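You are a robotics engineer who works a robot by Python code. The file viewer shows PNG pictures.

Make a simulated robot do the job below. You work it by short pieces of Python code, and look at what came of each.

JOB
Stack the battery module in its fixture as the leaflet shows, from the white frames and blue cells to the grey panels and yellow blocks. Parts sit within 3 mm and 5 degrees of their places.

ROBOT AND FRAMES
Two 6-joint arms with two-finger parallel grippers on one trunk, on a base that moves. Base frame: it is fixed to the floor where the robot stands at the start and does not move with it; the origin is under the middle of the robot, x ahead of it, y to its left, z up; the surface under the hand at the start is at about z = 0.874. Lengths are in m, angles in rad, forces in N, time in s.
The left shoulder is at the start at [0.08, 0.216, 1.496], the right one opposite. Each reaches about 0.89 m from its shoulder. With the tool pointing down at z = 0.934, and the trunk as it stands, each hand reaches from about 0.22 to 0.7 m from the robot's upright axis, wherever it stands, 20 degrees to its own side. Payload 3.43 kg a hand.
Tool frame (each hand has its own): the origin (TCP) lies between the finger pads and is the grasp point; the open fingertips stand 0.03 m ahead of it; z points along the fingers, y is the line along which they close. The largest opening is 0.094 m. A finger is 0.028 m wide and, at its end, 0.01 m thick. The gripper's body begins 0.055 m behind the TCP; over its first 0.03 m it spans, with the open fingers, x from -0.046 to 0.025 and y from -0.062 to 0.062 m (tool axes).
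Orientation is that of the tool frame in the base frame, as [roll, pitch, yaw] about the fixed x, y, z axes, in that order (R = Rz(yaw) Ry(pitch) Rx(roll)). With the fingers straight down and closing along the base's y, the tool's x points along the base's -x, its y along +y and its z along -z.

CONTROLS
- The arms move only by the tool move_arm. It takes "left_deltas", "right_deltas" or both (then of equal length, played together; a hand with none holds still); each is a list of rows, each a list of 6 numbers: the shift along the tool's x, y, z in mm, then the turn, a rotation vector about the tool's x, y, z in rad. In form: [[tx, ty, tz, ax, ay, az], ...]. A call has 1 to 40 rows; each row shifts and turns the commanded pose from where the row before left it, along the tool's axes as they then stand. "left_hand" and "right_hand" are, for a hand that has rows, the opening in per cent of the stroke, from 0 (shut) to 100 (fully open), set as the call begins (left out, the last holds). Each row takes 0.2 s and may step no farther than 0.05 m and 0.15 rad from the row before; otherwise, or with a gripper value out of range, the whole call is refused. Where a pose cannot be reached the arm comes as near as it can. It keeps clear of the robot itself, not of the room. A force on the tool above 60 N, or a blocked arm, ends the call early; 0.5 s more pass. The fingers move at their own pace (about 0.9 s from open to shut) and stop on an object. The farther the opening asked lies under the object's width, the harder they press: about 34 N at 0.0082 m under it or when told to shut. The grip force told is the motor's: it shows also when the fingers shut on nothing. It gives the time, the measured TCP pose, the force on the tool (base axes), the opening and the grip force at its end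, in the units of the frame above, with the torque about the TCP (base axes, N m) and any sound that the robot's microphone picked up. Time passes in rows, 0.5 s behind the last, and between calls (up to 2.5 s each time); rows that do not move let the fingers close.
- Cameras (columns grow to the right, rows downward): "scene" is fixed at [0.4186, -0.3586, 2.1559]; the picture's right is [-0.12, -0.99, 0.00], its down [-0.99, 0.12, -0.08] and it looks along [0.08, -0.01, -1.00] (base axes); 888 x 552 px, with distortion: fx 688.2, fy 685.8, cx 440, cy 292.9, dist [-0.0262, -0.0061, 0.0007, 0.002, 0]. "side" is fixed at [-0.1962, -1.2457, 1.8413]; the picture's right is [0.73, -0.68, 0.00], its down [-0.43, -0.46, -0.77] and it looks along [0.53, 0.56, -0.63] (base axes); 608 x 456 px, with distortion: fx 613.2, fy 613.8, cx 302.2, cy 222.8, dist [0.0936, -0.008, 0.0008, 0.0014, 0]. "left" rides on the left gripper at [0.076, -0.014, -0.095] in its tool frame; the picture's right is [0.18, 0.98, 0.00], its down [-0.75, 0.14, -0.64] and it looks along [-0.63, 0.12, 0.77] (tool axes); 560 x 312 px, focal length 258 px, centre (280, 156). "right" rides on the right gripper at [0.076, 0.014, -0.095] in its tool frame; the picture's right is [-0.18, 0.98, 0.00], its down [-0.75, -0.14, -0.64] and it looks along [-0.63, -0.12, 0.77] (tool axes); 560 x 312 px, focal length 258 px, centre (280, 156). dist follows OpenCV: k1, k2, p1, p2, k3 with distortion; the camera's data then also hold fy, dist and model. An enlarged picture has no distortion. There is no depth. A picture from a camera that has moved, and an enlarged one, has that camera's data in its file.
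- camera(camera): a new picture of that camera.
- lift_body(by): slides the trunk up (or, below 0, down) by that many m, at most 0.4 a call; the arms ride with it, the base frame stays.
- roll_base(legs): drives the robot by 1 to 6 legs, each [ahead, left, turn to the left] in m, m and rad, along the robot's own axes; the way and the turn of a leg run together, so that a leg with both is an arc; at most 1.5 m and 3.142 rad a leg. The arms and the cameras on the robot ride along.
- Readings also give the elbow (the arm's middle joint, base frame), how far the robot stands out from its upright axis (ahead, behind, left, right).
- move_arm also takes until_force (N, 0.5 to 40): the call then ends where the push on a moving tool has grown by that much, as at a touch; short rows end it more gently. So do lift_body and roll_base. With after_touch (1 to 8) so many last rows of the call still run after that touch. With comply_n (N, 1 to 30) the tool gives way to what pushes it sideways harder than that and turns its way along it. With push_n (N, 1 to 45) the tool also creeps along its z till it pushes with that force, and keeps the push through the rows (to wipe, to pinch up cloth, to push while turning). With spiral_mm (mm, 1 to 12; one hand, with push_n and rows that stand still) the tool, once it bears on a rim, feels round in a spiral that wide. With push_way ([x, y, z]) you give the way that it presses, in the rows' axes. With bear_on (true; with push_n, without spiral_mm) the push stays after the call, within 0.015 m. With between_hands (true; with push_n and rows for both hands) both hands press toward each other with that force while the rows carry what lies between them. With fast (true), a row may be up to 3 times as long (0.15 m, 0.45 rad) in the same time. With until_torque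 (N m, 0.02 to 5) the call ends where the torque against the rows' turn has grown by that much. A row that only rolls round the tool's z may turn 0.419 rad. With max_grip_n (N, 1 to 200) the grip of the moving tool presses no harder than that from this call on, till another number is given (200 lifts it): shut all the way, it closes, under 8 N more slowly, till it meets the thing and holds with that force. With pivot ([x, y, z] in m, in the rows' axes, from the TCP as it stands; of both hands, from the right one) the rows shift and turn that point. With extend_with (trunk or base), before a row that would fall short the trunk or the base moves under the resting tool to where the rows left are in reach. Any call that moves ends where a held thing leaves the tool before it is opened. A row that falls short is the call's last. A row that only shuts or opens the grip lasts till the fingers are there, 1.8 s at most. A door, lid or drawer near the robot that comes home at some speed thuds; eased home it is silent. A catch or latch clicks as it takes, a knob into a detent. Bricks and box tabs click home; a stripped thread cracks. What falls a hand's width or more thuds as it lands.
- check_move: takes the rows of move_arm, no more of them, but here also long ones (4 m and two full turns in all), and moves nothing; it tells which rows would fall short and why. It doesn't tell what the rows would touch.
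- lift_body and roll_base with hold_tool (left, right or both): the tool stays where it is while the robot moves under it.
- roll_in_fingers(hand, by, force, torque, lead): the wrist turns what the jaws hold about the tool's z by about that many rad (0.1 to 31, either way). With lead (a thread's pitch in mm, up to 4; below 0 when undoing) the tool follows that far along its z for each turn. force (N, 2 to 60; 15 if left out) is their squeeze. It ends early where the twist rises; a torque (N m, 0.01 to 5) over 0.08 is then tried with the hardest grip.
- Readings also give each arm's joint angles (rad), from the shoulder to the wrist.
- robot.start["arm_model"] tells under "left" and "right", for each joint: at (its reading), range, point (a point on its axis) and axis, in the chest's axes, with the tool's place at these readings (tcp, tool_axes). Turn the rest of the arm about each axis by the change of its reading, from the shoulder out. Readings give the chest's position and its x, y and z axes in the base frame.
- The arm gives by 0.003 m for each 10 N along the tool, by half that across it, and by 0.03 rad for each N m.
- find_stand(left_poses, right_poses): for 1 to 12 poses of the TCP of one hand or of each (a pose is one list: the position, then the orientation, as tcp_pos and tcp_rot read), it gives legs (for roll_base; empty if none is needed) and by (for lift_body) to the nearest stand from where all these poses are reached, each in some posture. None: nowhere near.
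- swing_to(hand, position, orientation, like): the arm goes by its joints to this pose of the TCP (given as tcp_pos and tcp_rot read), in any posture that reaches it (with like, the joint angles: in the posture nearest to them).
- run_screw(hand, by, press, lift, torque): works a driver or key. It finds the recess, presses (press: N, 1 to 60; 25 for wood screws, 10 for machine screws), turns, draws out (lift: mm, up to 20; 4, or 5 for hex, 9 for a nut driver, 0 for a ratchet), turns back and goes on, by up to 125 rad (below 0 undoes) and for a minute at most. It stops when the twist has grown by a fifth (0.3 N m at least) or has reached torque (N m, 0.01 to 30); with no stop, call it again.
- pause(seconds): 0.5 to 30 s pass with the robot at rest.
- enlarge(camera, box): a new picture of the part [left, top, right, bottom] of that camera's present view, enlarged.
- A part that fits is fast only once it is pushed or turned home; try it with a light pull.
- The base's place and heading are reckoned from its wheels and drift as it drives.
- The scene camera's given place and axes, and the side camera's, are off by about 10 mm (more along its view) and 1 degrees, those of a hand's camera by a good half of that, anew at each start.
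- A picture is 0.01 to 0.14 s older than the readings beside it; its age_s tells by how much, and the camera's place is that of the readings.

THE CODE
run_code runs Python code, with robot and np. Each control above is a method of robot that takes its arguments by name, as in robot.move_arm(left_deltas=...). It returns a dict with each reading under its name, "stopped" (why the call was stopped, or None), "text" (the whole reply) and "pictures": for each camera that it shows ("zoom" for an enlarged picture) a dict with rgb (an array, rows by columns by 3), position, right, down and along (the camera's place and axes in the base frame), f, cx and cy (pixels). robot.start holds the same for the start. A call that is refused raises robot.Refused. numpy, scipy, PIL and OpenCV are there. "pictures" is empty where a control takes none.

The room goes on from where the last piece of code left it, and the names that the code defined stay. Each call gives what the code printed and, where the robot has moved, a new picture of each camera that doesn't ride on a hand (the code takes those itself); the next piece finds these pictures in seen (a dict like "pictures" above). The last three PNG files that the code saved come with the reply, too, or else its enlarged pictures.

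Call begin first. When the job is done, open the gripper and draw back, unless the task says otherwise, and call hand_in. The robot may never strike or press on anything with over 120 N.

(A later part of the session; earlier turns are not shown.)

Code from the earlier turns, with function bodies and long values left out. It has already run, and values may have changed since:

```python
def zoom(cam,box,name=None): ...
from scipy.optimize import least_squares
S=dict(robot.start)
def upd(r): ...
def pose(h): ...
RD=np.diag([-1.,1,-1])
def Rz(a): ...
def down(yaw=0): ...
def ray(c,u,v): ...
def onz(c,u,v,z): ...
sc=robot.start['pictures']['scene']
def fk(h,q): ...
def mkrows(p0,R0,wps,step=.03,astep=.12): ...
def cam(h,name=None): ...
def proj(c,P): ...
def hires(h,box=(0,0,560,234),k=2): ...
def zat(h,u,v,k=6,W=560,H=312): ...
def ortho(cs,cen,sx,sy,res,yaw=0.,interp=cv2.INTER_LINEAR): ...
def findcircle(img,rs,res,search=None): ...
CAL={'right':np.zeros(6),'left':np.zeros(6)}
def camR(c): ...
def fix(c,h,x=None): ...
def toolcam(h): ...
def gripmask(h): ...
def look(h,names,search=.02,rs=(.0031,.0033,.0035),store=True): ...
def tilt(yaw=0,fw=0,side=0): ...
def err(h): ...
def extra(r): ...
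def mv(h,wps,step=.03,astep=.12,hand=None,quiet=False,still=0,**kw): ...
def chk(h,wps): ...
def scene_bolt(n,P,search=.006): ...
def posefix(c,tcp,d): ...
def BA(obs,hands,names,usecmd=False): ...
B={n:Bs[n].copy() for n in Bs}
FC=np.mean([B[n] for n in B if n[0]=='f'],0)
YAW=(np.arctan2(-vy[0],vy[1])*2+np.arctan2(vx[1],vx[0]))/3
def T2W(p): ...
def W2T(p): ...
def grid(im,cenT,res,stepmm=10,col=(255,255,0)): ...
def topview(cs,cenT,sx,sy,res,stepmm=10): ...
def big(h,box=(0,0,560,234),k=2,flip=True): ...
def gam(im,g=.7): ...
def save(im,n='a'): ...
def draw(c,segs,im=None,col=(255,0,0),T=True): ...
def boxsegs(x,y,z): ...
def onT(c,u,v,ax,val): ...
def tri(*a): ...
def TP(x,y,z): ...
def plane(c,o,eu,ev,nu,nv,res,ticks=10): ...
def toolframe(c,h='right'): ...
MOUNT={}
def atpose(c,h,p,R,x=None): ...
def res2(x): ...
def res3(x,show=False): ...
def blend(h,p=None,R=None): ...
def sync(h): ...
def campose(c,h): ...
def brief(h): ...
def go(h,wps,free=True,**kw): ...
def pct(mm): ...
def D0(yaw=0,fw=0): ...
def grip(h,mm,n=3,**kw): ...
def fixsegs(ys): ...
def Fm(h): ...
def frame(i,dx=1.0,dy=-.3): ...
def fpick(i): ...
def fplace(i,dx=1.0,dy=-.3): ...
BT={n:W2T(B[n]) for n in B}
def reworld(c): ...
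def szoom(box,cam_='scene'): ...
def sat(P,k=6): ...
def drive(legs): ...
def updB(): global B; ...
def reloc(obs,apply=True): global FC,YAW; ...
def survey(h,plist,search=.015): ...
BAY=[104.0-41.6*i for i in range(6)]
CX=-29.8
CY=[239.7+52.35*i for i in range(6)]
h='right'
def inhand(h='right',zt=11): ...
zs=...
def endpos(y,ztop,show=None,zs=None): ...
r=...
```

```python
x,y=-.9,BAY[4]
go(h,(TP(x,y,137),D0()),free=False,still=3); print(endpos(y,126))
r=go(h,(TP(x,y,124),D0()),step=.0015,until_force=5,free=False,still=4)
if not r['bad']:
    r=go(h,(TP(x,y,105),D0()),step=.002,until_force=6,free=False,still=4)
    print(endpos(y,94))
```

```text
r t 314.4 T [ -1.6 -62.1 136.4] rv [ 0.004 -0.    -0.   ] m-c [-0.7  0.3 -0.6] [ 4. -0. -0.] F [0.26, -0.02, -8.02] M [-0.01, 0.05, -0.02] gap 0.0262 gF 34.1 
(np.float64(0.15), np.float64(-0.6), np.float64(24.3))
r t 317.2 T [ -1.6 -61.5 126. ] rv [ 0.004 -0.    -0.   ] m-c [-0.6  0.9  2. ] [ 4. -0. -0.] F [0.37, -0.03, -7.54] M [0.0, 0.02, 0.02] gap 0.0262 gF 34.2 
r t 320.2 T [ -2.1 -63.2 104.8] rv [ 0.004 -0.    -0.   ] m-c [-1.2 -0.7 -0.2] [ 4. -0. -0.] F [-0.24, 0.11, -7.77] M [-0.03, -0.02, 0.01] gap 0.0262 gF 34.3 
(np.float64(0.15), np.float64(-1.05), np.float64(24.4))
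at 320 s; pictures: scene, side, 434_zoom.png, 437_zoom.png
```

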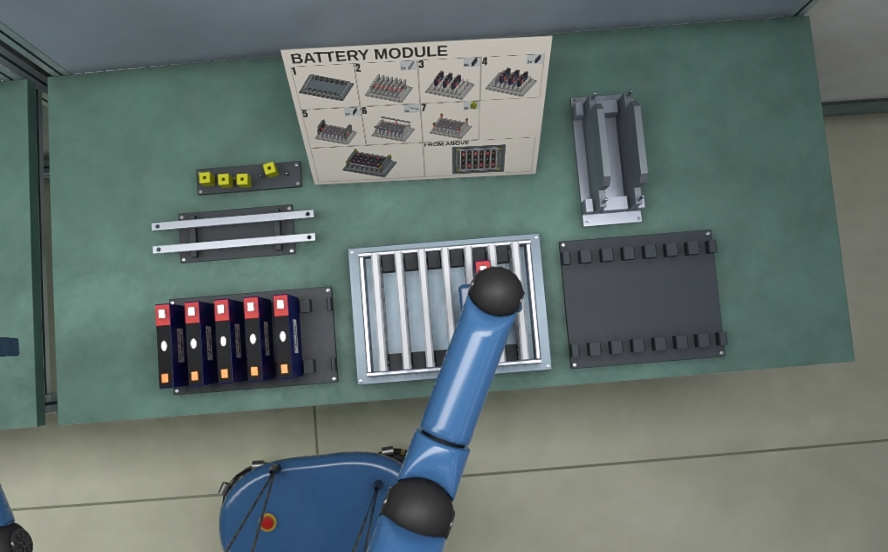

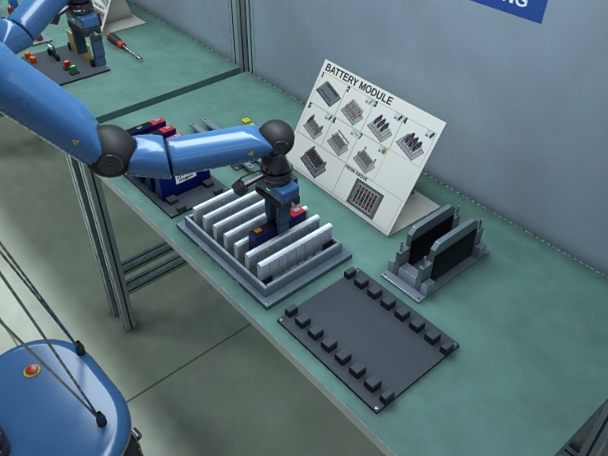

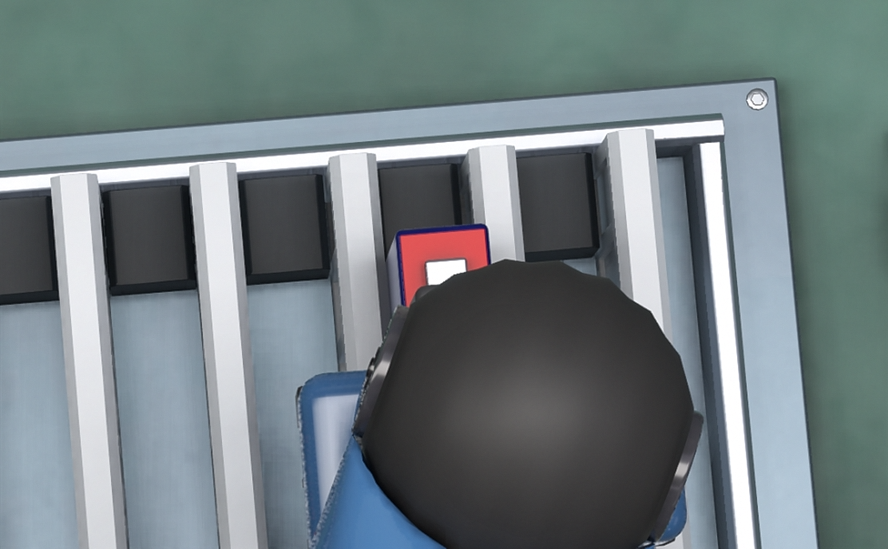

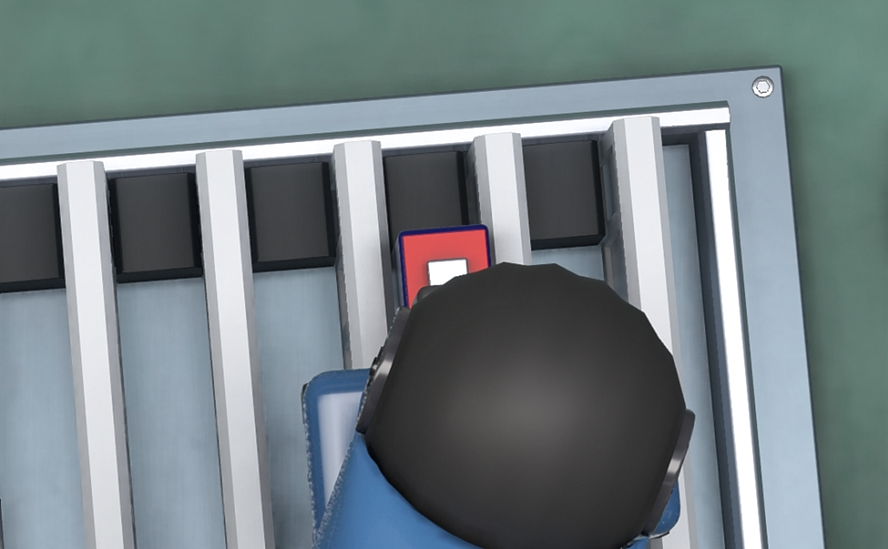

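```python
def setdown(h,x,y,z0,R,thr=-1.5,zmin=None,dz=1.):
    z=z0; zmin=z0-8 if zmin is None else zmin
    while z>=zmin:
        r=go(h,(TP(x,y,z),R),step=.002,free=False,still=3,quiet=True); F=Fm(h); print(z,F.round(1),end=' | ')
        if F[2]>thr or r['bad']: print(); brief(h); return z
        z-=dz
    print(); brief(h); return None
y=BAY[4]+.4
z=setdown(h,x,y,103,D0())
if z is not None:
    grip(h,32,4)
    go(h,(TP(x,y,130),D0()),step=.004,free=False,still=2)
    go(h,(TP(x,y,150),D0()),step=.02,still=2)
    go(h,(TP(CX,CY[1],150),D0()),hand=pct(39),still=2)
    print(endpos(BAY[4],91)); zoom('side',[190,160,350,310],'a')
```

```text
103 [-0.1 -0.1 -7.9] | 102.0 [ 0.1  0.  -7.9] | 101.0 [-0.1  0.2 -7.5] | 100.0 [ 0.1  0.4 -4.4] | 99.0 [ 0.3 -0.8 -1.6] | 98.0 [0.3 0.1 0.8] | 
r t 325.8 T [ -1.  -61.8 103.3] rv [ 0.002 -0.001 -0.   ] m-c [-0.1  0.2  5.3] [ 2. -1. -0.] F [0.33, 0.05, 0.83] M [-0.04, -0.46, 0.02] gap 0.0262 gF 34.1 
r t 328.1 T [ -2.2 -62.5 102.4] rv [ 0.004 -0.001 -0.   ] m-c [-1.3 -0.4  4.4] [ 4. -1. -0.] F [0.14, 0.14, -0.94] M [-0.01, 0.0, -0.02] gap 0.0322 gF 0.1 
r t 330.8 T [ -1.4 -62.  130.4] rv [ 0.004 -0.001 -0.   ] m-c [-0.5 -0.   0.4] [ 4. -1. -0.] F [-0.04, -0.11, -0.23] M [-0.01, -0.03, -0.03] gap 0.0322 gF 0.1 
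r t 331.4 T [ -2.  -61.4 152.8] rv [ 0.004 -0.001 -0.   ] m-c [-1.   0.6  2.8] [ 4. -1. -0.] F [-1.07, -0.08, 0.41] M [0.01, 0.01, 0.01] gap 0.0322 gF 0.1 
r t 334.5 T [-28.2 290.  149.2] rv [-0.002 -0.002 -0.   ] m-c [ 1.5 -2.1 -0.8] [-2. -2. -0.] F [0.15, 0.64, 0.23] M [0.0, -0.02, 0.0] gap 0.0393 gF 0.1 
(np.float64(-0.15), np.float64(0.05), np.float64(24.4))
at 335 s; pictures: scene, side, a.png
```

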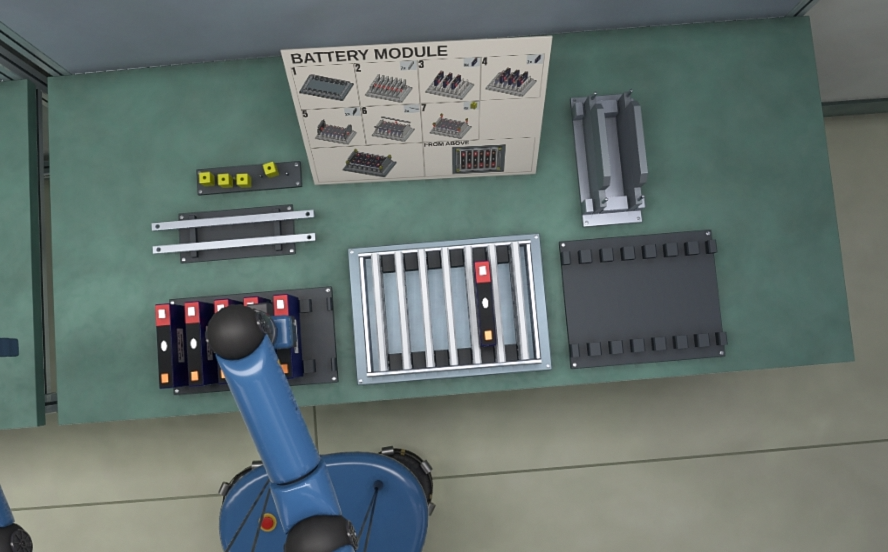

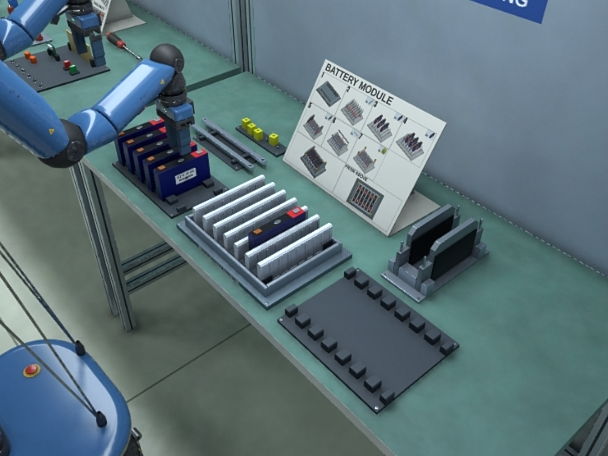

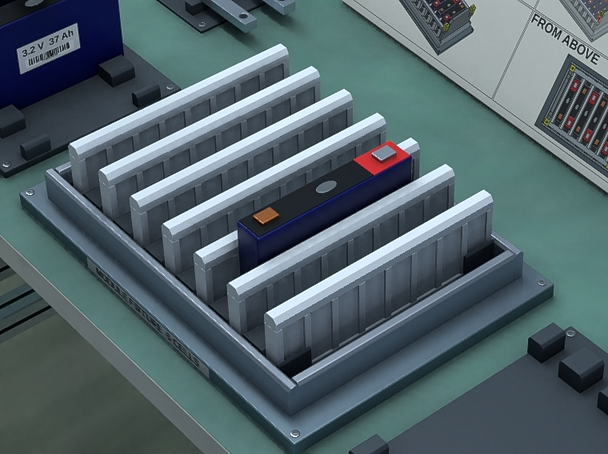

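```python
def endpos(y,ztop,show=None,zs=None):
    zs=sat((60,y,ztop),6) if zs is None else zs
    res=.1; im=plane(zs,[85,y+20,ztop],[0,-1,0],[-1,0,0],40,25,res,ticks=0).astype(float)
    if show: save(gam(plane(zs,[90,y+30,ztop],[0,-1,0],[-1,0,0],60,45,res,ticks=5)),show)
    bl=im[...,2]-im[...,1]; prof=np.median(bl[:,130:270],1); k=prof[40:180].argmax()+40
    base=np.median(prof[:30])
    if prof[k]-base<12: return None
    half=(prof[k]+base)/2; i=k
    while prof[i]>half: i-=1
    far=85-(i+(half-prof[i])/(prof[i+1]-prof[i]))*res
    row=bl[k-2:k+3].mean(0)>half; j0=200;j1=200
    while j0>0 and row[j0]: j0-=1
    while j1<399 and row[j1]: j1+=1
    return np.array([far-73.8,20-(j0+j1)/2*res,(j1-j0)*res]).round(2)
print(endpos(BAY[4],91))
def cpick(i,yaw=0,zc=186):
    h='right'; R=D0(yaw)
    r=go(h,(TP(CX,CY[i],150),R),hand=pct(39),still=2,quiet=True)
    if r['bad']: return False
    go(h,(TP(CX,CY[i],124),R),step=.01,still=3,quiet=True)
    r=go(h,(TP(CX,CY[i],96),R),step=.004,until_force=6,still=2)
    if r['bad']: return False
    grip(h,0,5,max_grip_n=200)
    if not .025<S[h+'_finger_gap']<.0275: return False
    r=go(h,(TP(CX,CY[i],115),R),step=.003,free=False,still=4)
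    if r['bad'] or Fm(h)[2]>-6: return False
    r=go(h,(TP(CX,CY[i],zc),R),step=.015,still=2)
    return not r['bad']
def cplace(j,zc=186,x=-.5):
    h='right'; y=BAY[j]+.3; R=D0()
    r=go(h,(TP(x,y,zc),R),step=.02,still=3,quiet=True)
    if r['bad']: return False
    if zc>190:
        r=go(h,(TP(x,y,186),R),step=.004,until_force=6,still=3,quiet=True)
        if r['bad']: return False
    r=go(h,(TP(x,y,175),R),step=.005,still=4)
    e=endpos(BAY[j],164.5); print('end',e)
    if e is None or np.abs(e[:2]).max()>3: return False
    x-=.7*(e[0]-.2); y-=.5*e[1]
    r=go(h,[(TP(x,y,174),R),(TP(x,y,160),R)],step=.002,until_force=6,free=False,still=3)
    if r['bad']: return False
    F=Fm(h); y+=np.clip(F[1]*.25,-1,1) if abs(F[1])>.8 else 0
    r=go(h,(TP(x,y,137),R),step=.003,until_force=6,free=False,still=4)
    if r['bad']: return False
    for k in range(3):
        e=endpos(BAY[j],126.5,'a'); print('end',e)
        if e is None or abs(e[0])>3: return False
        if abs(e[0]-.1)<.45: break
        x-=e[0]-.1; go(h,(TP(x,y,137),R),free=False,still=3,quiet=True)
    r=go(h,(TP(x,y,124),R),step=.0015,until_force=5,free=False,still=4)
    if r['bad']: return False
    r=go(h,(TP(x,y,105),R),step=.002,until_force=6,free=False,still=4)
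    if r['bad']: return False
    z=setdown(h,x,y,102.5,R,thr=-2.)
    if z is None: return False
    grip(h,32,4)
    r=go(h,(TP(x,y,130),R),step=.004,free=False,still=2)
    r=go(h,(TP(x,y,150),R),step=.02,still=2,quiet=True)
    return not r['bad']
print(cpick(1) and cplace(2))
```

```text
[-0.25  0.2  25.2 ]
r t 338.5 T [-30.8 292.1  96. ] rv [-0.002 -0.002 -0.   ] m-c [-1.   0.1 -0. ] [-2. -2. -0.] F [-0.36, -0.3, 0.1] M [0.01, -0.02, -0.01] gap 0.0393 gF 0.1 
r t 340.3 T [-30.5 291.8  95.8] rv [-0.002 -0.002 -0.   ] m-c [-0.5 -0.2 -0.2] [-1. -2. -0.] F [-0.13, -0.67, 0.19] M [0.02, 0.33, 0.04] gap 0.0263 gF 33.7 
r t 342.6 T [-29.4 293.1 113.8] rv [-0.002 -0.001 -0.   ] m-c [ 0.4  1.  -1.2] [-2. -1. -0.] F [-0.2, -0.21, -7.63] M [0.01, -0.01, -0.01] gap 0.0263 gF 33.8 
r t 344.1 T [-30.4 294.  185.6] rv [-0.002 -0.002 -0.   ] m-c [-0.5  2.  -0.4] [-2. -2. -0.] F [-0.01, -0.13, -7.22] M [0.0, -0.03, 0.0] gap 0.0263 gF 33.9 
r t 349.7 T [ -0.9  20.8 176.2] rv [-0.002 -0.001 -0.   ] m-c [-0.4 -0.3  1.2] [-2. -1. -0.] F [-0.03, -0.22, -7.67] M [0.0, 0.0, -0.03] gap 0.0263 gF 33.8 
end [-0.15  0.15 25.3 ]
r t 352.1 T [ -1.   19.9 161. ] rv [-0.002 -0.001 -0.   ] m-c [-0.8 -1.1  1. ] [-2. -1. -0.] F [0.17, -0.14, -7.74] M [0.02, -0.01, 0.01] gap 0.0263 gF 33.7 
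r t 354.7 T [ -1.7  20.8 138.3] rv [-0.002 -0.001 -0.   ] m-c [-1.5 -0.1  1.3] [-2. -1. -0.] F [0.27, 0.11, -8.13] M [0.0, -0.02, -0.01] gap 0.0263 gF 34.0 
end [ 0.11 -0.2  25.4 ]
r t 357.5 T [ -1.6  21.5 123.3] rv [-0.002 -0.001 -0.   ] m-c [-1.3  0.6 -0.7] [-2. -1. -0.] F [-0.12, 0.07, -7.72] M [0.0, 0.0, -0.01] gap 0.0263 gF 33.2 
r t 360.5 T [ -2.8  21.3 105. ] rv [-0.002 -0.002 -0.   ] m-c [-2.5  0.4 -0. ] [-2. -2. -0.] F [0.51, 0.25, -7.85] M [-0.02, -0.07, -0.04] gap 0.0263 gF 33.7 
102.5 [ 0.5  0.  -7.8] | 101.5 [ 0.4 -0.4 -7.8] | 100.5 [ 0.7 -0.  -5.4] | 99.5 [-0.6  0.2 -4.2] | 98.5 [ 0.1  0.  -1.9] | 
r t 365.2 T [ -0.1  20.2 101.2] rv [ 0.001 -0.002 -0.   ] m-c [ 0.1 -0.8  2.7] [ 1. -2. -0.] F [0.13, 0.02, -1.88] M [0.05, -0.57, -0.01] gap 0.0263 gF 34.2 
r t 368.1 T [  0.5  20.  101.4] rv [ 0.001 -0.002 -0.   ] m-c [ 0.7 -1.   2.9] [ 1. -2. -0.] F [0.0, -0.1, -0.79] M [0.01, -0.02, -0.02] gap 0.0323 gF 0.0 
r t 370.5 T [ -1.4  21.2 129.7] rv [ 0.001 -0.002 -0.   ] m-c [-1.2  0.3 -0.3] [ 1. -2. -0.] F [0.21, -0.06, -0.05] M [0.01, -0.02, 0.0] gap 0.0323 gF 0.0 
True
at 371 s; pictures: scene, side, a.png
```

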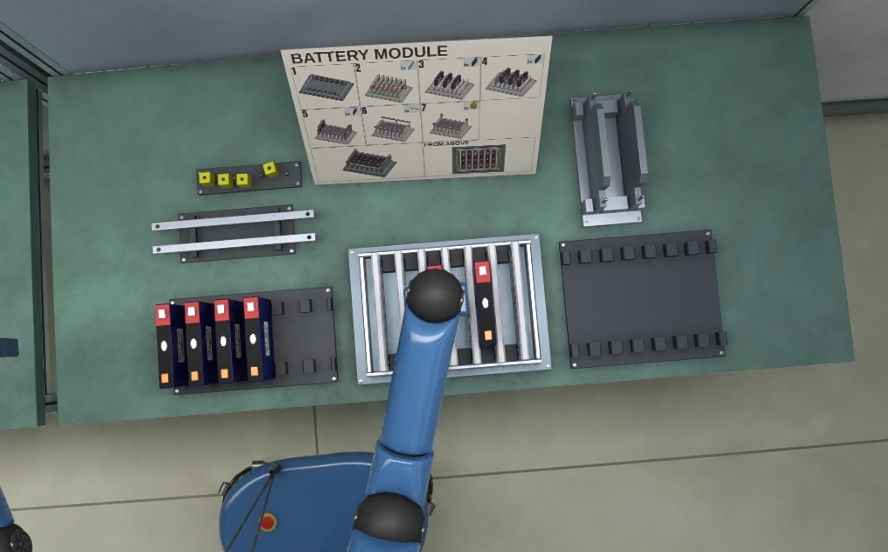

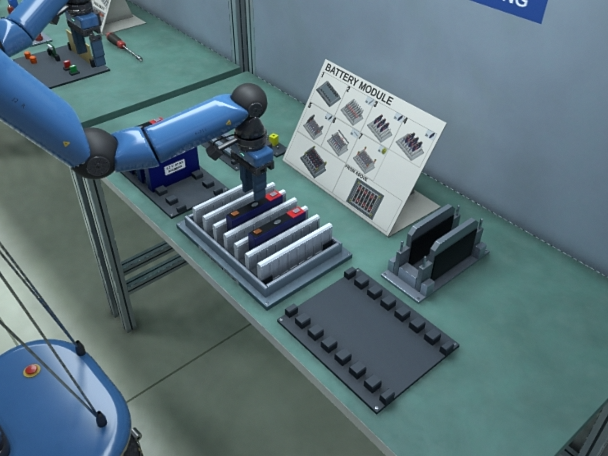

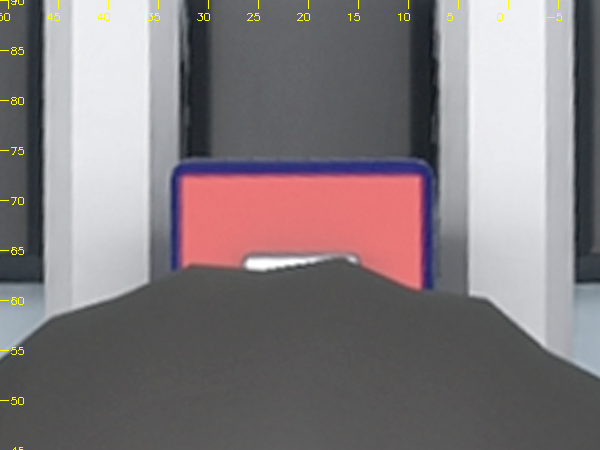

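```python
ok=cpick(2) and cplace(0); print(ok)
if ok:
    for i,j in((3,5),(4,3),(5,1)):
        chk('right',[(TP(CX,CY[i],160),D0(1.5)),(TP(CX,CY[i],160),D0(np.pi)),(TP(CX,CY[i],96),D0(np.pi)),(TP(CX,CY[i],208),D0(np.pi)),(TP(0,CY[i]-60,208),D0(1.5)),(TP(0,250,208),D0()),(TP(0,BAY[j],208),D0()),(TP(0,BAY[j],98),D0())])
```

```text
r t 377.4 T [-30.5 342.8  96. ] rv [ 0.001 -0.002 -0.   ] m-c [-0.7 -1.6 -0. ] [ 1. -2. -0.] F [-0.31, -0.29, -0.01] M [-0.04, 0.02, -0.01] gap 0.0393 gF 0.0 
r t 379.2 T [-30.3 342.7  95.7] rv [ 0.001 -0.002 -0.   ] m-c [-0.4 -1.4 -0.3] [ 0. -2. -0.] F [-0.19, -0.41, -0.07] M [0.04, 0.6, 0.01] gap 0.0265 gF 33.9 
r t 381.5 T [-31.2 346.  113.6] rv [ 0.001 -0.001 -0.   ] m-c [-1.3  1.7 -1.4] [ 1. -1. -0.] F [0.16, -0.17, -7.59] M [-0.01, -0.03, -0.01] gap 0.0265 gF 34.6 
r t 383.0 T [-30.7 345.4 184.5] rv [ 0.001 -0.001 -0.   ] m-c [-0.8  1.  -1.5] [ 1. -1. -0.] F [0.02, -0.09, -7.39] M [0.01, 0.01, 0.01] gap 0.0265 gF 34.4 
r t 388.7 T [ -1.8 104.5 175.2] rv [ 0.001 -0.001 -0.   ] m-c [-1.3  0.2  0.2] [ 1. -1. -0.] F [-0.18, 0.02, -7.95] M [-0.01, 0.0, 0.01] gap 0.0265 gF 34.3 
end [-0.88  0.1  25.2 ]
r t 391.1 T [  0.1 103.9 159. ] rv [ 0.001 -0.001 -0.   ] m-c [-0.2 -0.4 -1. ] [ 1. -1. -0.] F [-0.22, -0.39, -8.01] M [-0.01, -0.02, -0.03] gap 0.0265 gF 34.1 
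r t 393.7 T [ -0.4 103.4 136.5] rv [ 0.001 -0.001 -0.   ] m-c [-0.7 -0.8 -0.5] [ 1. -1. -0.] F [-0.08, 0.02, -8.02] M [-0.02, -0.02, -0.01] gap 0.0265 gF 33.7 
end [ 0.33 -0.25 25.3 ]
r t 396.5 T [ -0.7 104.5 123.8] rv [ 0.001 -0.001 -0.   ] m-c [-0.9  0.3 -0.2] [ 1. -1. -0.] F [0.17, -0.01, -7.66] M [-0.03, 0.01, -0.01] gap 0.0265 gF 33.7 
r t 399.5 T [ -0.3 104.4 104.3] rv [ 0.001 -0.001 -0.   ] m-c [-0.5  0.2 -0.7] [ 1. -1. -0.] F [-0.17, -0.09, -7.91] M [0.02, -0.01, 0.02] gap 0.0265 gF 34.3 
102.5 [ 0.1 -0.  -7.9] | 101.5 [-0.3  0.1 -8.1] | 100.5 [ 0.3 -0.3 -4.9] | 99.5 [ 0.5 -0.  -2.2] | 98.5 [-0.3 -0.   0.5] | 
r t 404.2 T [ -1.1 103.6 103. ] rv [ 0.001 -0.002 -0.   ] m-c [-1.4 -0.6  4.5] [ 1. -2. -0.] F [-0.29, -0.02, 0.49] M [0.02, -0.46, -0.02] gap 0.0265 gF 33.8 
r t 406.7 T [ -0.3 103.5 100.9] rv [ 0.001 -0.002 -0.   ] m-c [-0.6 -0.7  2.4] [ 1. -2. -0.] F [-0.29, -0.07, -0.44] M [0.01, -0.01, 0.0] gap 0.0323 gF 0.0 
r t 408.8 T [  0.9 104.4 130.3] rv [ 0.001 -0.002 -0.   ] m-c [0.7 0.1 0.3] [ 1. -2. -0.] F [0.07, 0.29, 0.21] M [0.03, 0.0, 0.01] gap 0.0323 gF 0.1 
True
every row is in reach
every row is in reach
every row is in reach
at 410 s; pictures: scene, side, a.png
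```

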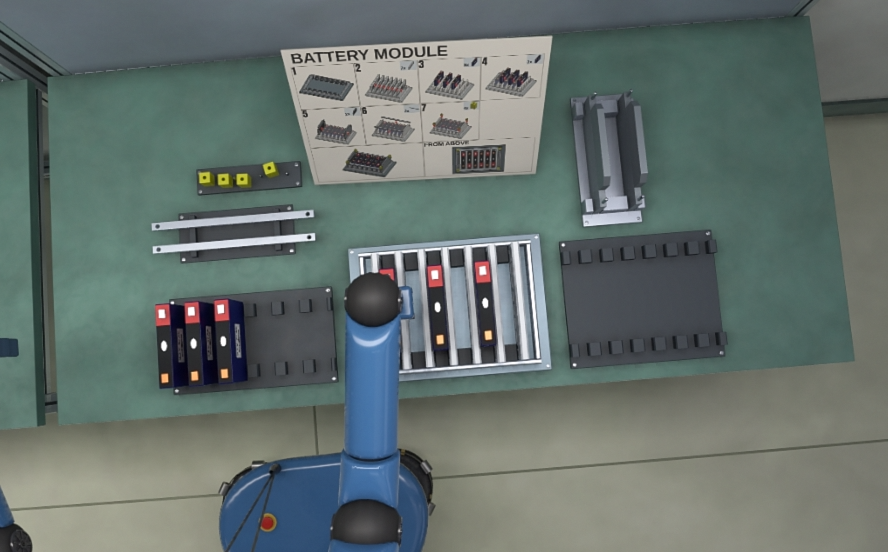

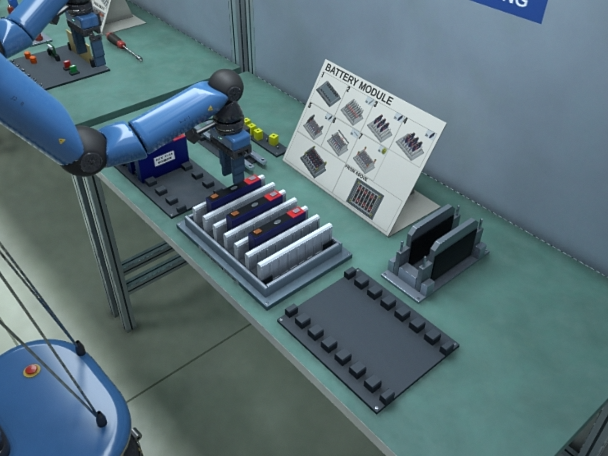

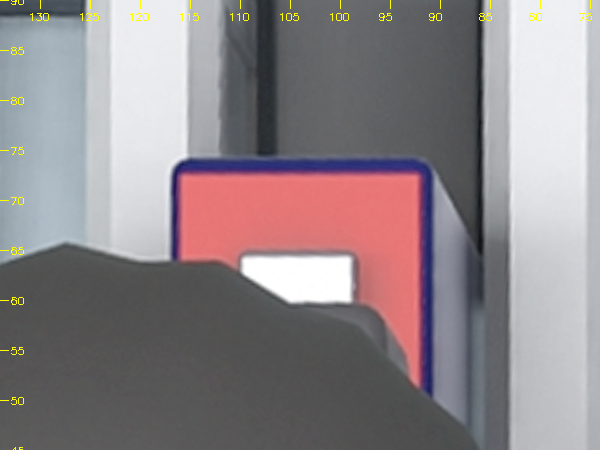

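```python
i=3
r=go(h,[(TP(CX,250,165),D0()),(TP(CX,CY[i],165),D0(1.5)),(TP(CX,CY[i],165),D0(np.pi))],hand=pct(39),still=2)
r=go(h,(TP(CX,CY[i],124),D0(np.pi)),step=.01,still=3)
v=big('right',(140,0,420,234),3)
save(gam(plane(v,[45,CY[i]+35,85],[0,-1,0],[-1,0,0],70,160,.2)),'a')
```

```text
r t 416.4 T [-29.8 396.2 164.4] rv [-0.003  0.004  3.14 ] m-c [-0.  -0.5 -0.6] [-3. -2. -1.] F [-0.08, 0.0, 0.07] M [-0.02, 0.02, 0.0] gap 0.0391 gF 0.1 
r t 418.1 T [-28.6 397.7 123.8] rv [-0.003  0.004  3.138] m-c [ 1.3  0.9 -0.2] [-3. -2. -3.] F [-0.2, -0.09, -0.19] M [-0.03, -0.03, 0.02] gap 0.0391 gF 0.0
at 418 s; pictures: scene, side, a.png
```

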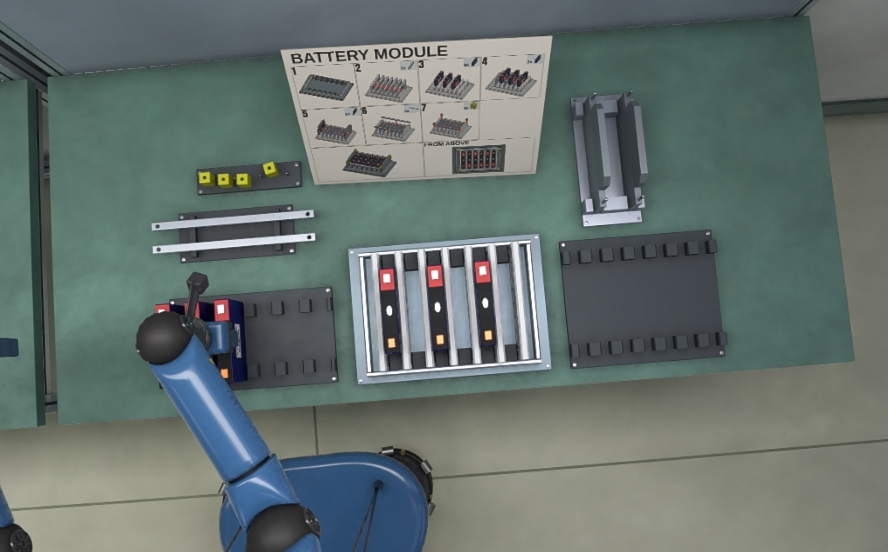

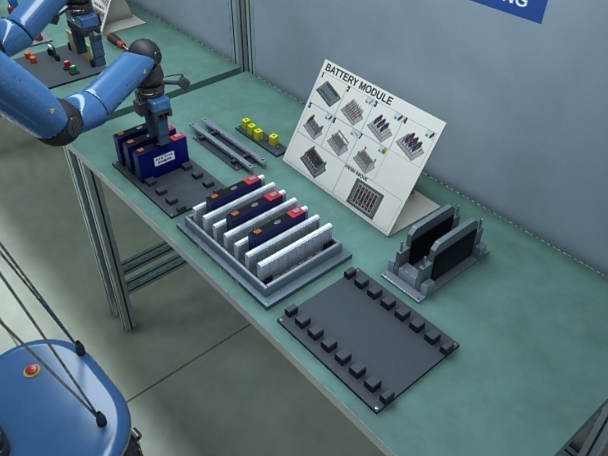

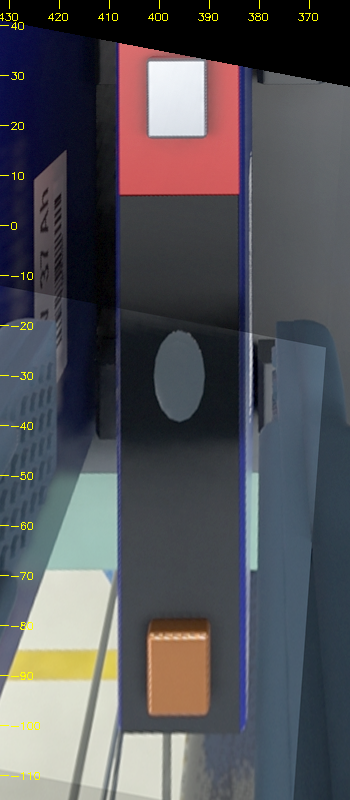

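```python
def cturn(i):
    r=go(h,[(TP(-15,(CY[i]+330)/2,208),D0(np.pi/2)),(TP(0,330,208),D0())],step=.02,astep=.1,still=3)
    return not r['bad'] and Fm(h)[2]<-6
ok=cpick(3,np.pi,208) and cturn(3); print(ok)
c1=inhand(); save(gam(plane(c1,[80,25,-11],[0,-1,0],[-1,0,0],50,150,.25)),'a')
```

```text
r t 422.3 T [-28.4 396.1  95.7] rv [-0.003  0.004  3.138] m-c [ 1.4 -0.7 -0.3] [-3. -2. -3.] F [0.36, -0.06, 0.16] M [-0.01, -0.01, 0.0] gap 0.0391 gF 0.1 
r t 423.9 T [-29.7 397.   95.3] rv [ 0.009 -0.001  3.138] m-c [-0.1  0.4 -0.7] [ 1.  6. -3.] F [0.6, -0.38, 0.44] M [-0.01, -0.02, 0.02] gap 0.0265 gF 34.1 
r t 426.2 T [-28.7 396.7 115.5] rv [0.013 0.002 3.138] m-c [ 1.1 -0.1  0.5] [-1.  8. -3.] F [0.07, 0.12, -7.62] M [0.01, -0.04, 0.04] gap 0.0265 gF 34.4 
r t 428.5 T [-28.5 396.4 207.5] rv [0.013 0.002 3.138] m-c [ 1.3 -0.4 -0.5] [-1.  8. -3.] F [-0.27, -0.14, -7.86] M [0.03, -0.05, 0.01] gap 0.0265 gF 34.3 
r t 435.6 T [  0.7 328.7 206.8] rv [0.007 0.006 0.004] m-c [ 0.6 -1.3 -1.2] [7. 6. 4.] F [-0.01, 0.09, -7.9] M [0.01, 0.01, 0.0] gap 0.0265 gF 34.5 
True
at 436 s; pictures: scene, side, a.png
```

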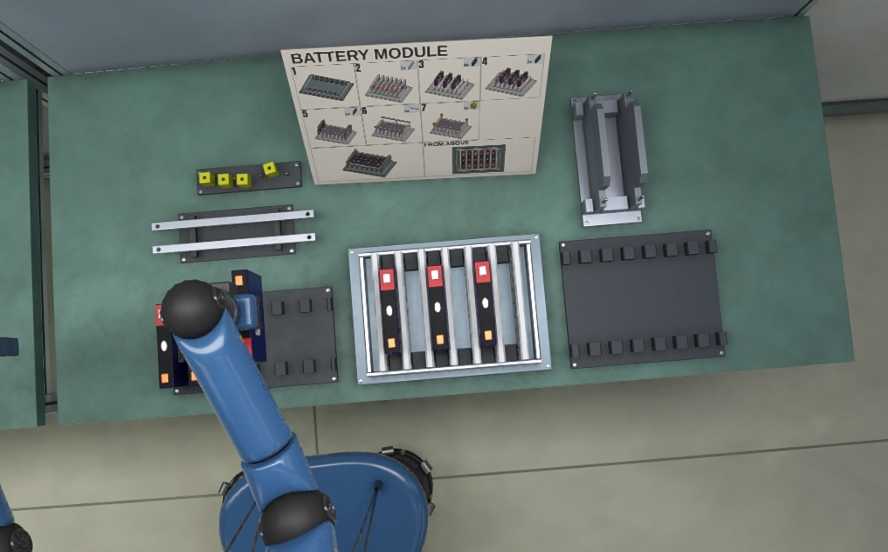

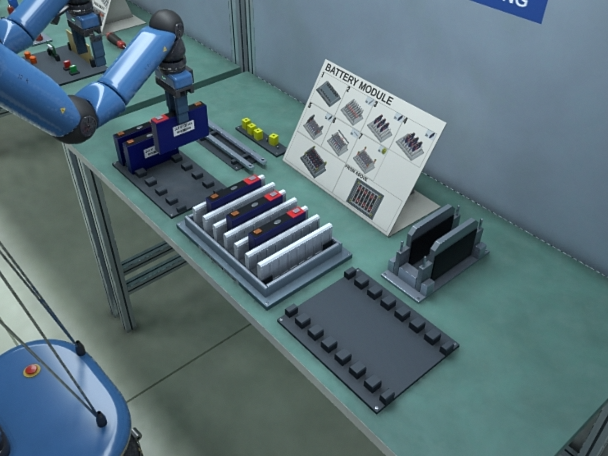

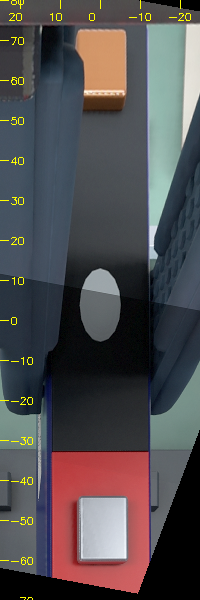

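```python
sd0=robot.start['pictures']['side']; CAL['side']=np.zeros(6)
def sideat(P,k=6):
    u,v=proj(reworld(fix(sd0,'side')),TP(*P)); return reworld(fix(zat('side',u,v,k,608,456),'side'))
SD={}
for n in ['fNR','fNL','fFR','rNL','rNR','rFR','cNR','cFR','cNL','pNL','pNR','kNR','kFR','bNR']:
    u,v=proj(reworld(fix(sd0,'side')),B[n]); raw=zat('side',u,v,6,608,456); z=reworld(fix(raw,'side'))
    im,w=ortho(z,B[n],.11,.11,.0002); b=findcircle(im,(.0031,.0033,.0035),.0002,.045)
    Q=w(b[1],b[2]); print(n,round(b[0],1),((Q-B[n])*1000).round(1)); SD[n]=dict(z=raw,uv=proj(z,Q),s=b[0])
```

```text
fNR 3.6 [  1.7 -33.2   0. ]
fNL 3.2 [14.9 27.7  0. ]
fFR 3.7 [-15.  -33.1   0. ]
rNL 3.6 [ 8.7 20.3  0. ]
rNR 3.6 [ 5.5 18.6  0. ]
rFR 2.6 [ 5.5 16.9  0. ]
cNR 3.4 [15.3 28.9  0. ]
cFR 1.8 [27.6 17.6  0. ]
cNL 3.7 [19.1 36.4  0. ]
pNL 3.3 [ 9.5 18.9  0. ]
pNR 3.3 [ 8.  17.9  0. ]
kNR 3.3 [19.5 28.9  0. ]
kFR 3.1 [-16.2  30.5   0. ]
bNR 3.4 [15.6 25.6  0. ]
at 436 s; pictures: 533_zoom.png, 534_zoom.png, 535_zoom.png
```

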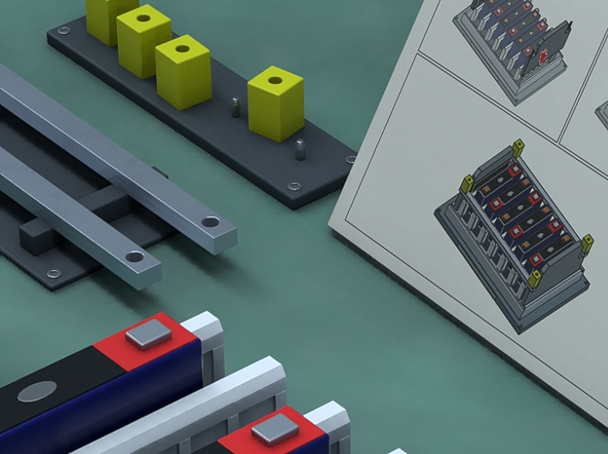

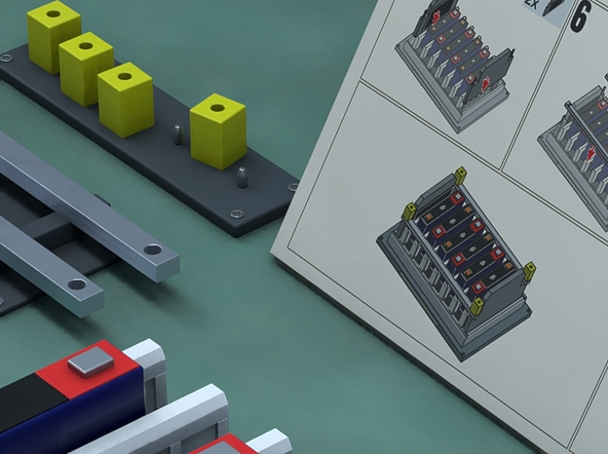

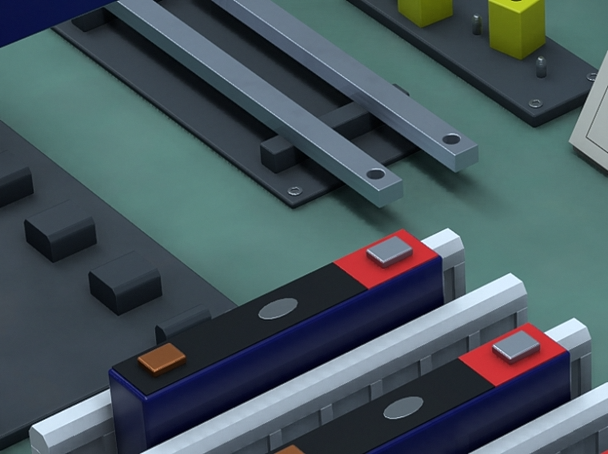

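```python
use=['fNL','rNL','rNR','rFR','cNR','cNL','pNL','pNR','kNR','bNR']
def rs_(x):
    r=[]
    for n in use:
        c=reworld(fix(SD[n]['z'],None,x)); r+=list((proj(c,B[n])-SD[n]['uv'])/c['f']*np.linalg.norm(B[n]-c['position'])*1000)
    return np.r_[r,x/.02*.2]
s=least_squares(rs_,np.zeros(6),x_scale=.001); print(s.x*1000); print(dict(zip(use,s.fun[:-6].reshape(-1,2).round(2).tolist()))); CAL['side']=s.x
zz=sideat((0,330,150),6)
save(gam(plane(zz,[-90,330-13.25,215],[1,0,0],[0,0,-1],180,125,.17)),'a')
zz2=sideat((0,BAY[4],60),6)
save(gam(plane(zz2,[-90,BAY[4]-13.25,110],[1,0,0],[0,0,-1],180,50,.17)),'b')
```

```text
[ -8.7769   1.3804  -9.7856   3.6241   2.5338 -10.2204]
{'fNL': [-0.36, 0.53], 'rNL': [0.07, -0.42], 'rNR': [0.3, -0.08], 'rFR': [-0.2, -0.29], 'cNR': [-0.05, 0.43], 'cNL': [-0.25, 0.21], 'pNL': [-0.11, 0.34], 'pNR': [-0.18, 0.26], 'kNR': [0.64, 1.03], 'bNR': [0.15, -2.01]}
at 436 s; pictures: a.png, b.png
```

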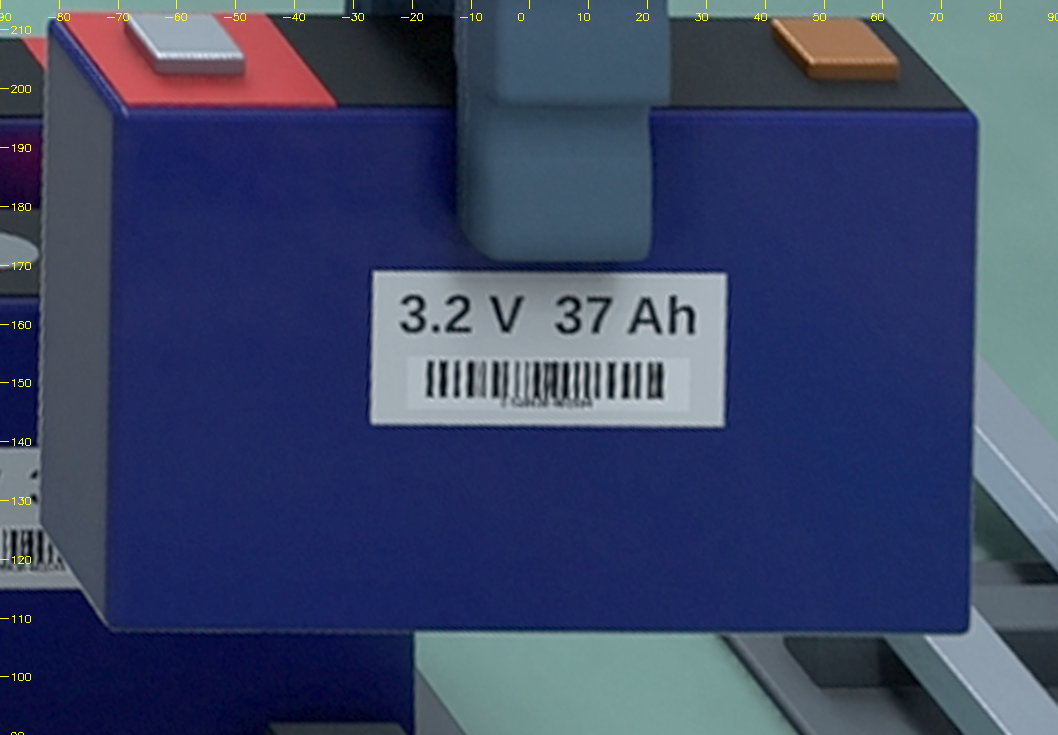

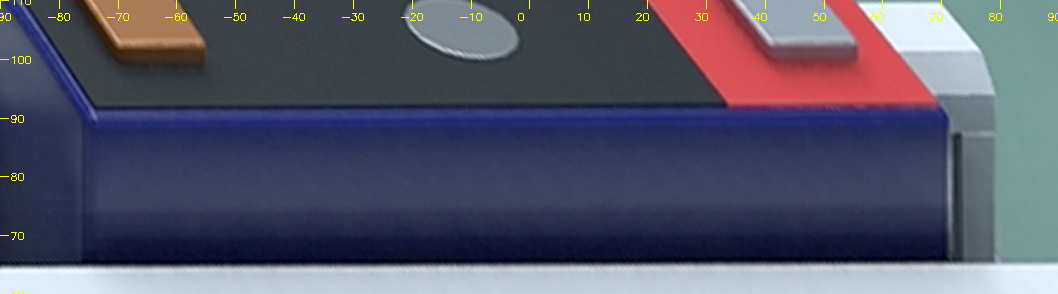

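```python
for n in ['fNR','fFR','kFR','kNL','cFR','bNL','bFR']:
    u,v=proj(reworld(fix(sd0,'side')),B[n]); raw=zat('side',u,v,6,608,456); z=reworld(fix(raw,'side'))
    im,w=ortho(z,B[n],.03,.03,.0002); b=findcircle(im,(.0031,.0033,.0035),.0002,.006)
    Q=w(b[1],b[2]); print(n,round(b[0],1),((Q-B[n])*1000).round(1)); SD[n]=dict(z=raw,uv=proj(z,Q),s=b[0])
use=[n for n in SD if SD[n]['s']>2.5]
so=W2T(reworld(fix(sc,'scene'))['position'])
def bt(n,x):
    k={'b':6,'k':7,'p':8}.get(n[0])
    if k is None: return BT[n]
    d=BT[n]-so; return BT[n]+d/d[2]*x[k]
def rs_(x):
    r=[]
    for n in use:
        c=reworld(fix(SD[n]['z'],None,x[:6])); P=T2W(bt(n,x)); r+=list((proj(c,P)-SD[n]['uv'])/c['f']*np.linalg.norm(P-c['position'])*1000)
    return np.r_[r,x/.02*.2]
s=least_squares(rs_,np.r_[CAL['side'],0,0,0],x_scale=.001); print(s.x*1000); print(dict(zip(use,s.fun[:-9].reshape(-1,2).round(2).tolist()))); CAL['side']=s.x[:6]; xs_=s.x
zz=sideat((0,330,150),6); zz2=sideat((0,BAY[4],60),6)
save(np.vstack([gam(plane(zz,[-90,330-13.25,215],[1,0,0],[0,0,-1],180,125,.17)),gam(plane(zz2,[-90,BAY[4]-13.25,110],[1,0,0],[0,0,-1],180,50,.17))]),'a')
```

```text
fNR 3.2 [0.4 0.3 0. ]
fFR 2.4 [-0.3  0.8  0. ]
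kFR 1.9 [1.1 2.8 0. ]
kNL 3.2 [0.9 2.4 0. ]
cFR 0.7 [3.8 0.5 0. ]
bNL 0.1 [ 1.1 -0.7  0. ]
bFR 0.6 [-4.8 -3.2  0. ]
[ -9.2045   2.3257 -10.2431   2.208    1.9299 -10.5229  -3.2252   1.4598   0.3866]
{'fNR': [0.02, 0.32], 'fNL': [-0.38, 0.35], 'rNL': [0.19, -0.44], 'rNR': [0.43, -0.06], 'rFR': [-0.25, -0.21], 'cNR': [-0.1, 0.23], 'cNL': [-0.48, -0.2], 'pNL': [-0.21, 0.1], 'pNR': [-0.3, 0.03], 'kNR': [0.34, -0.11], 'bNR': [0.2, -0.02], 'kNL': [0.54, 0.02]}
at 436 s; pictures: a.png
```

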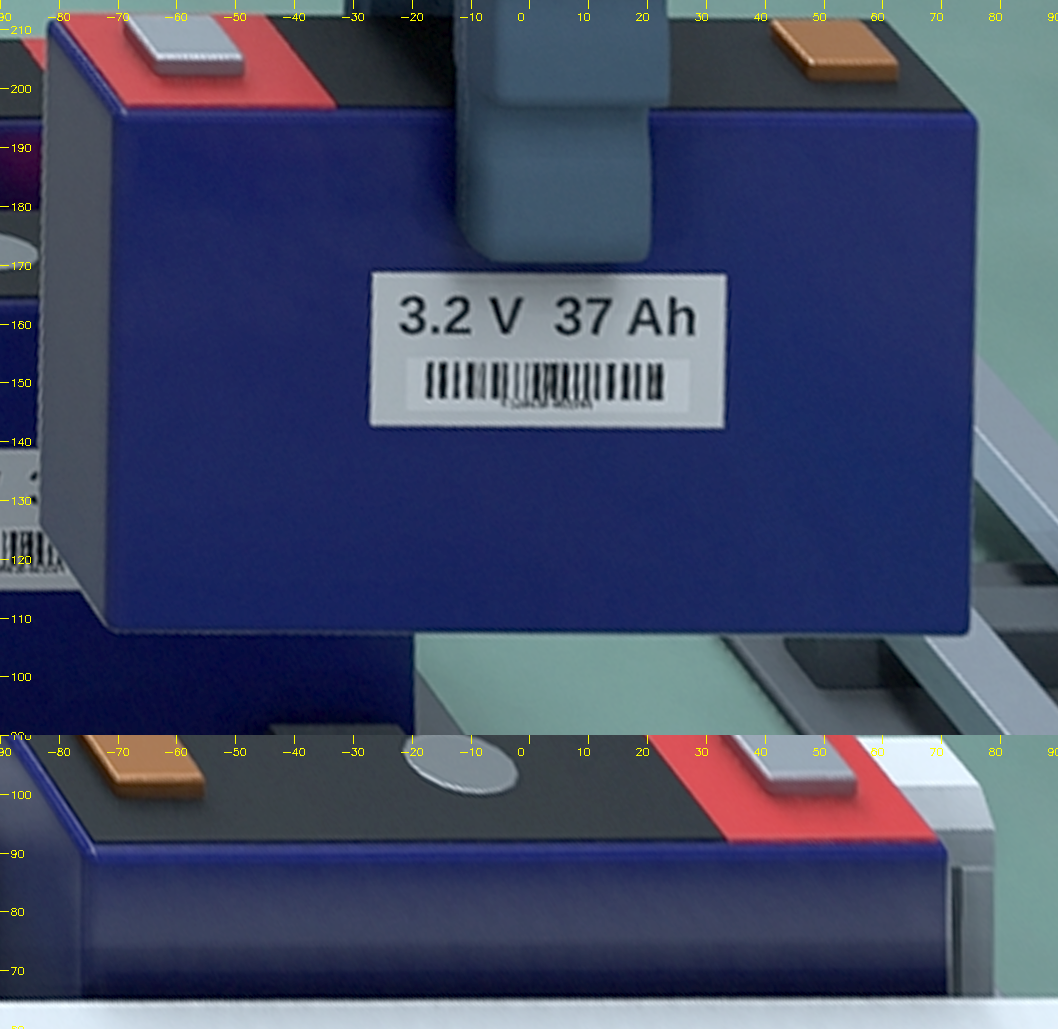

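```python
a=plane([szoom([365,250,510,360])],[85,125,91],[0,-1,0],[-1,0,0],210,170,.3)
b=plane([sideat((0,20,91),4)],[85,125,91],[0,-1,0],[-1,0,0],210,170,.3)
save(np.hstack([a,b]),'a')
```

```text
at 436 s; pictures: a.png
```

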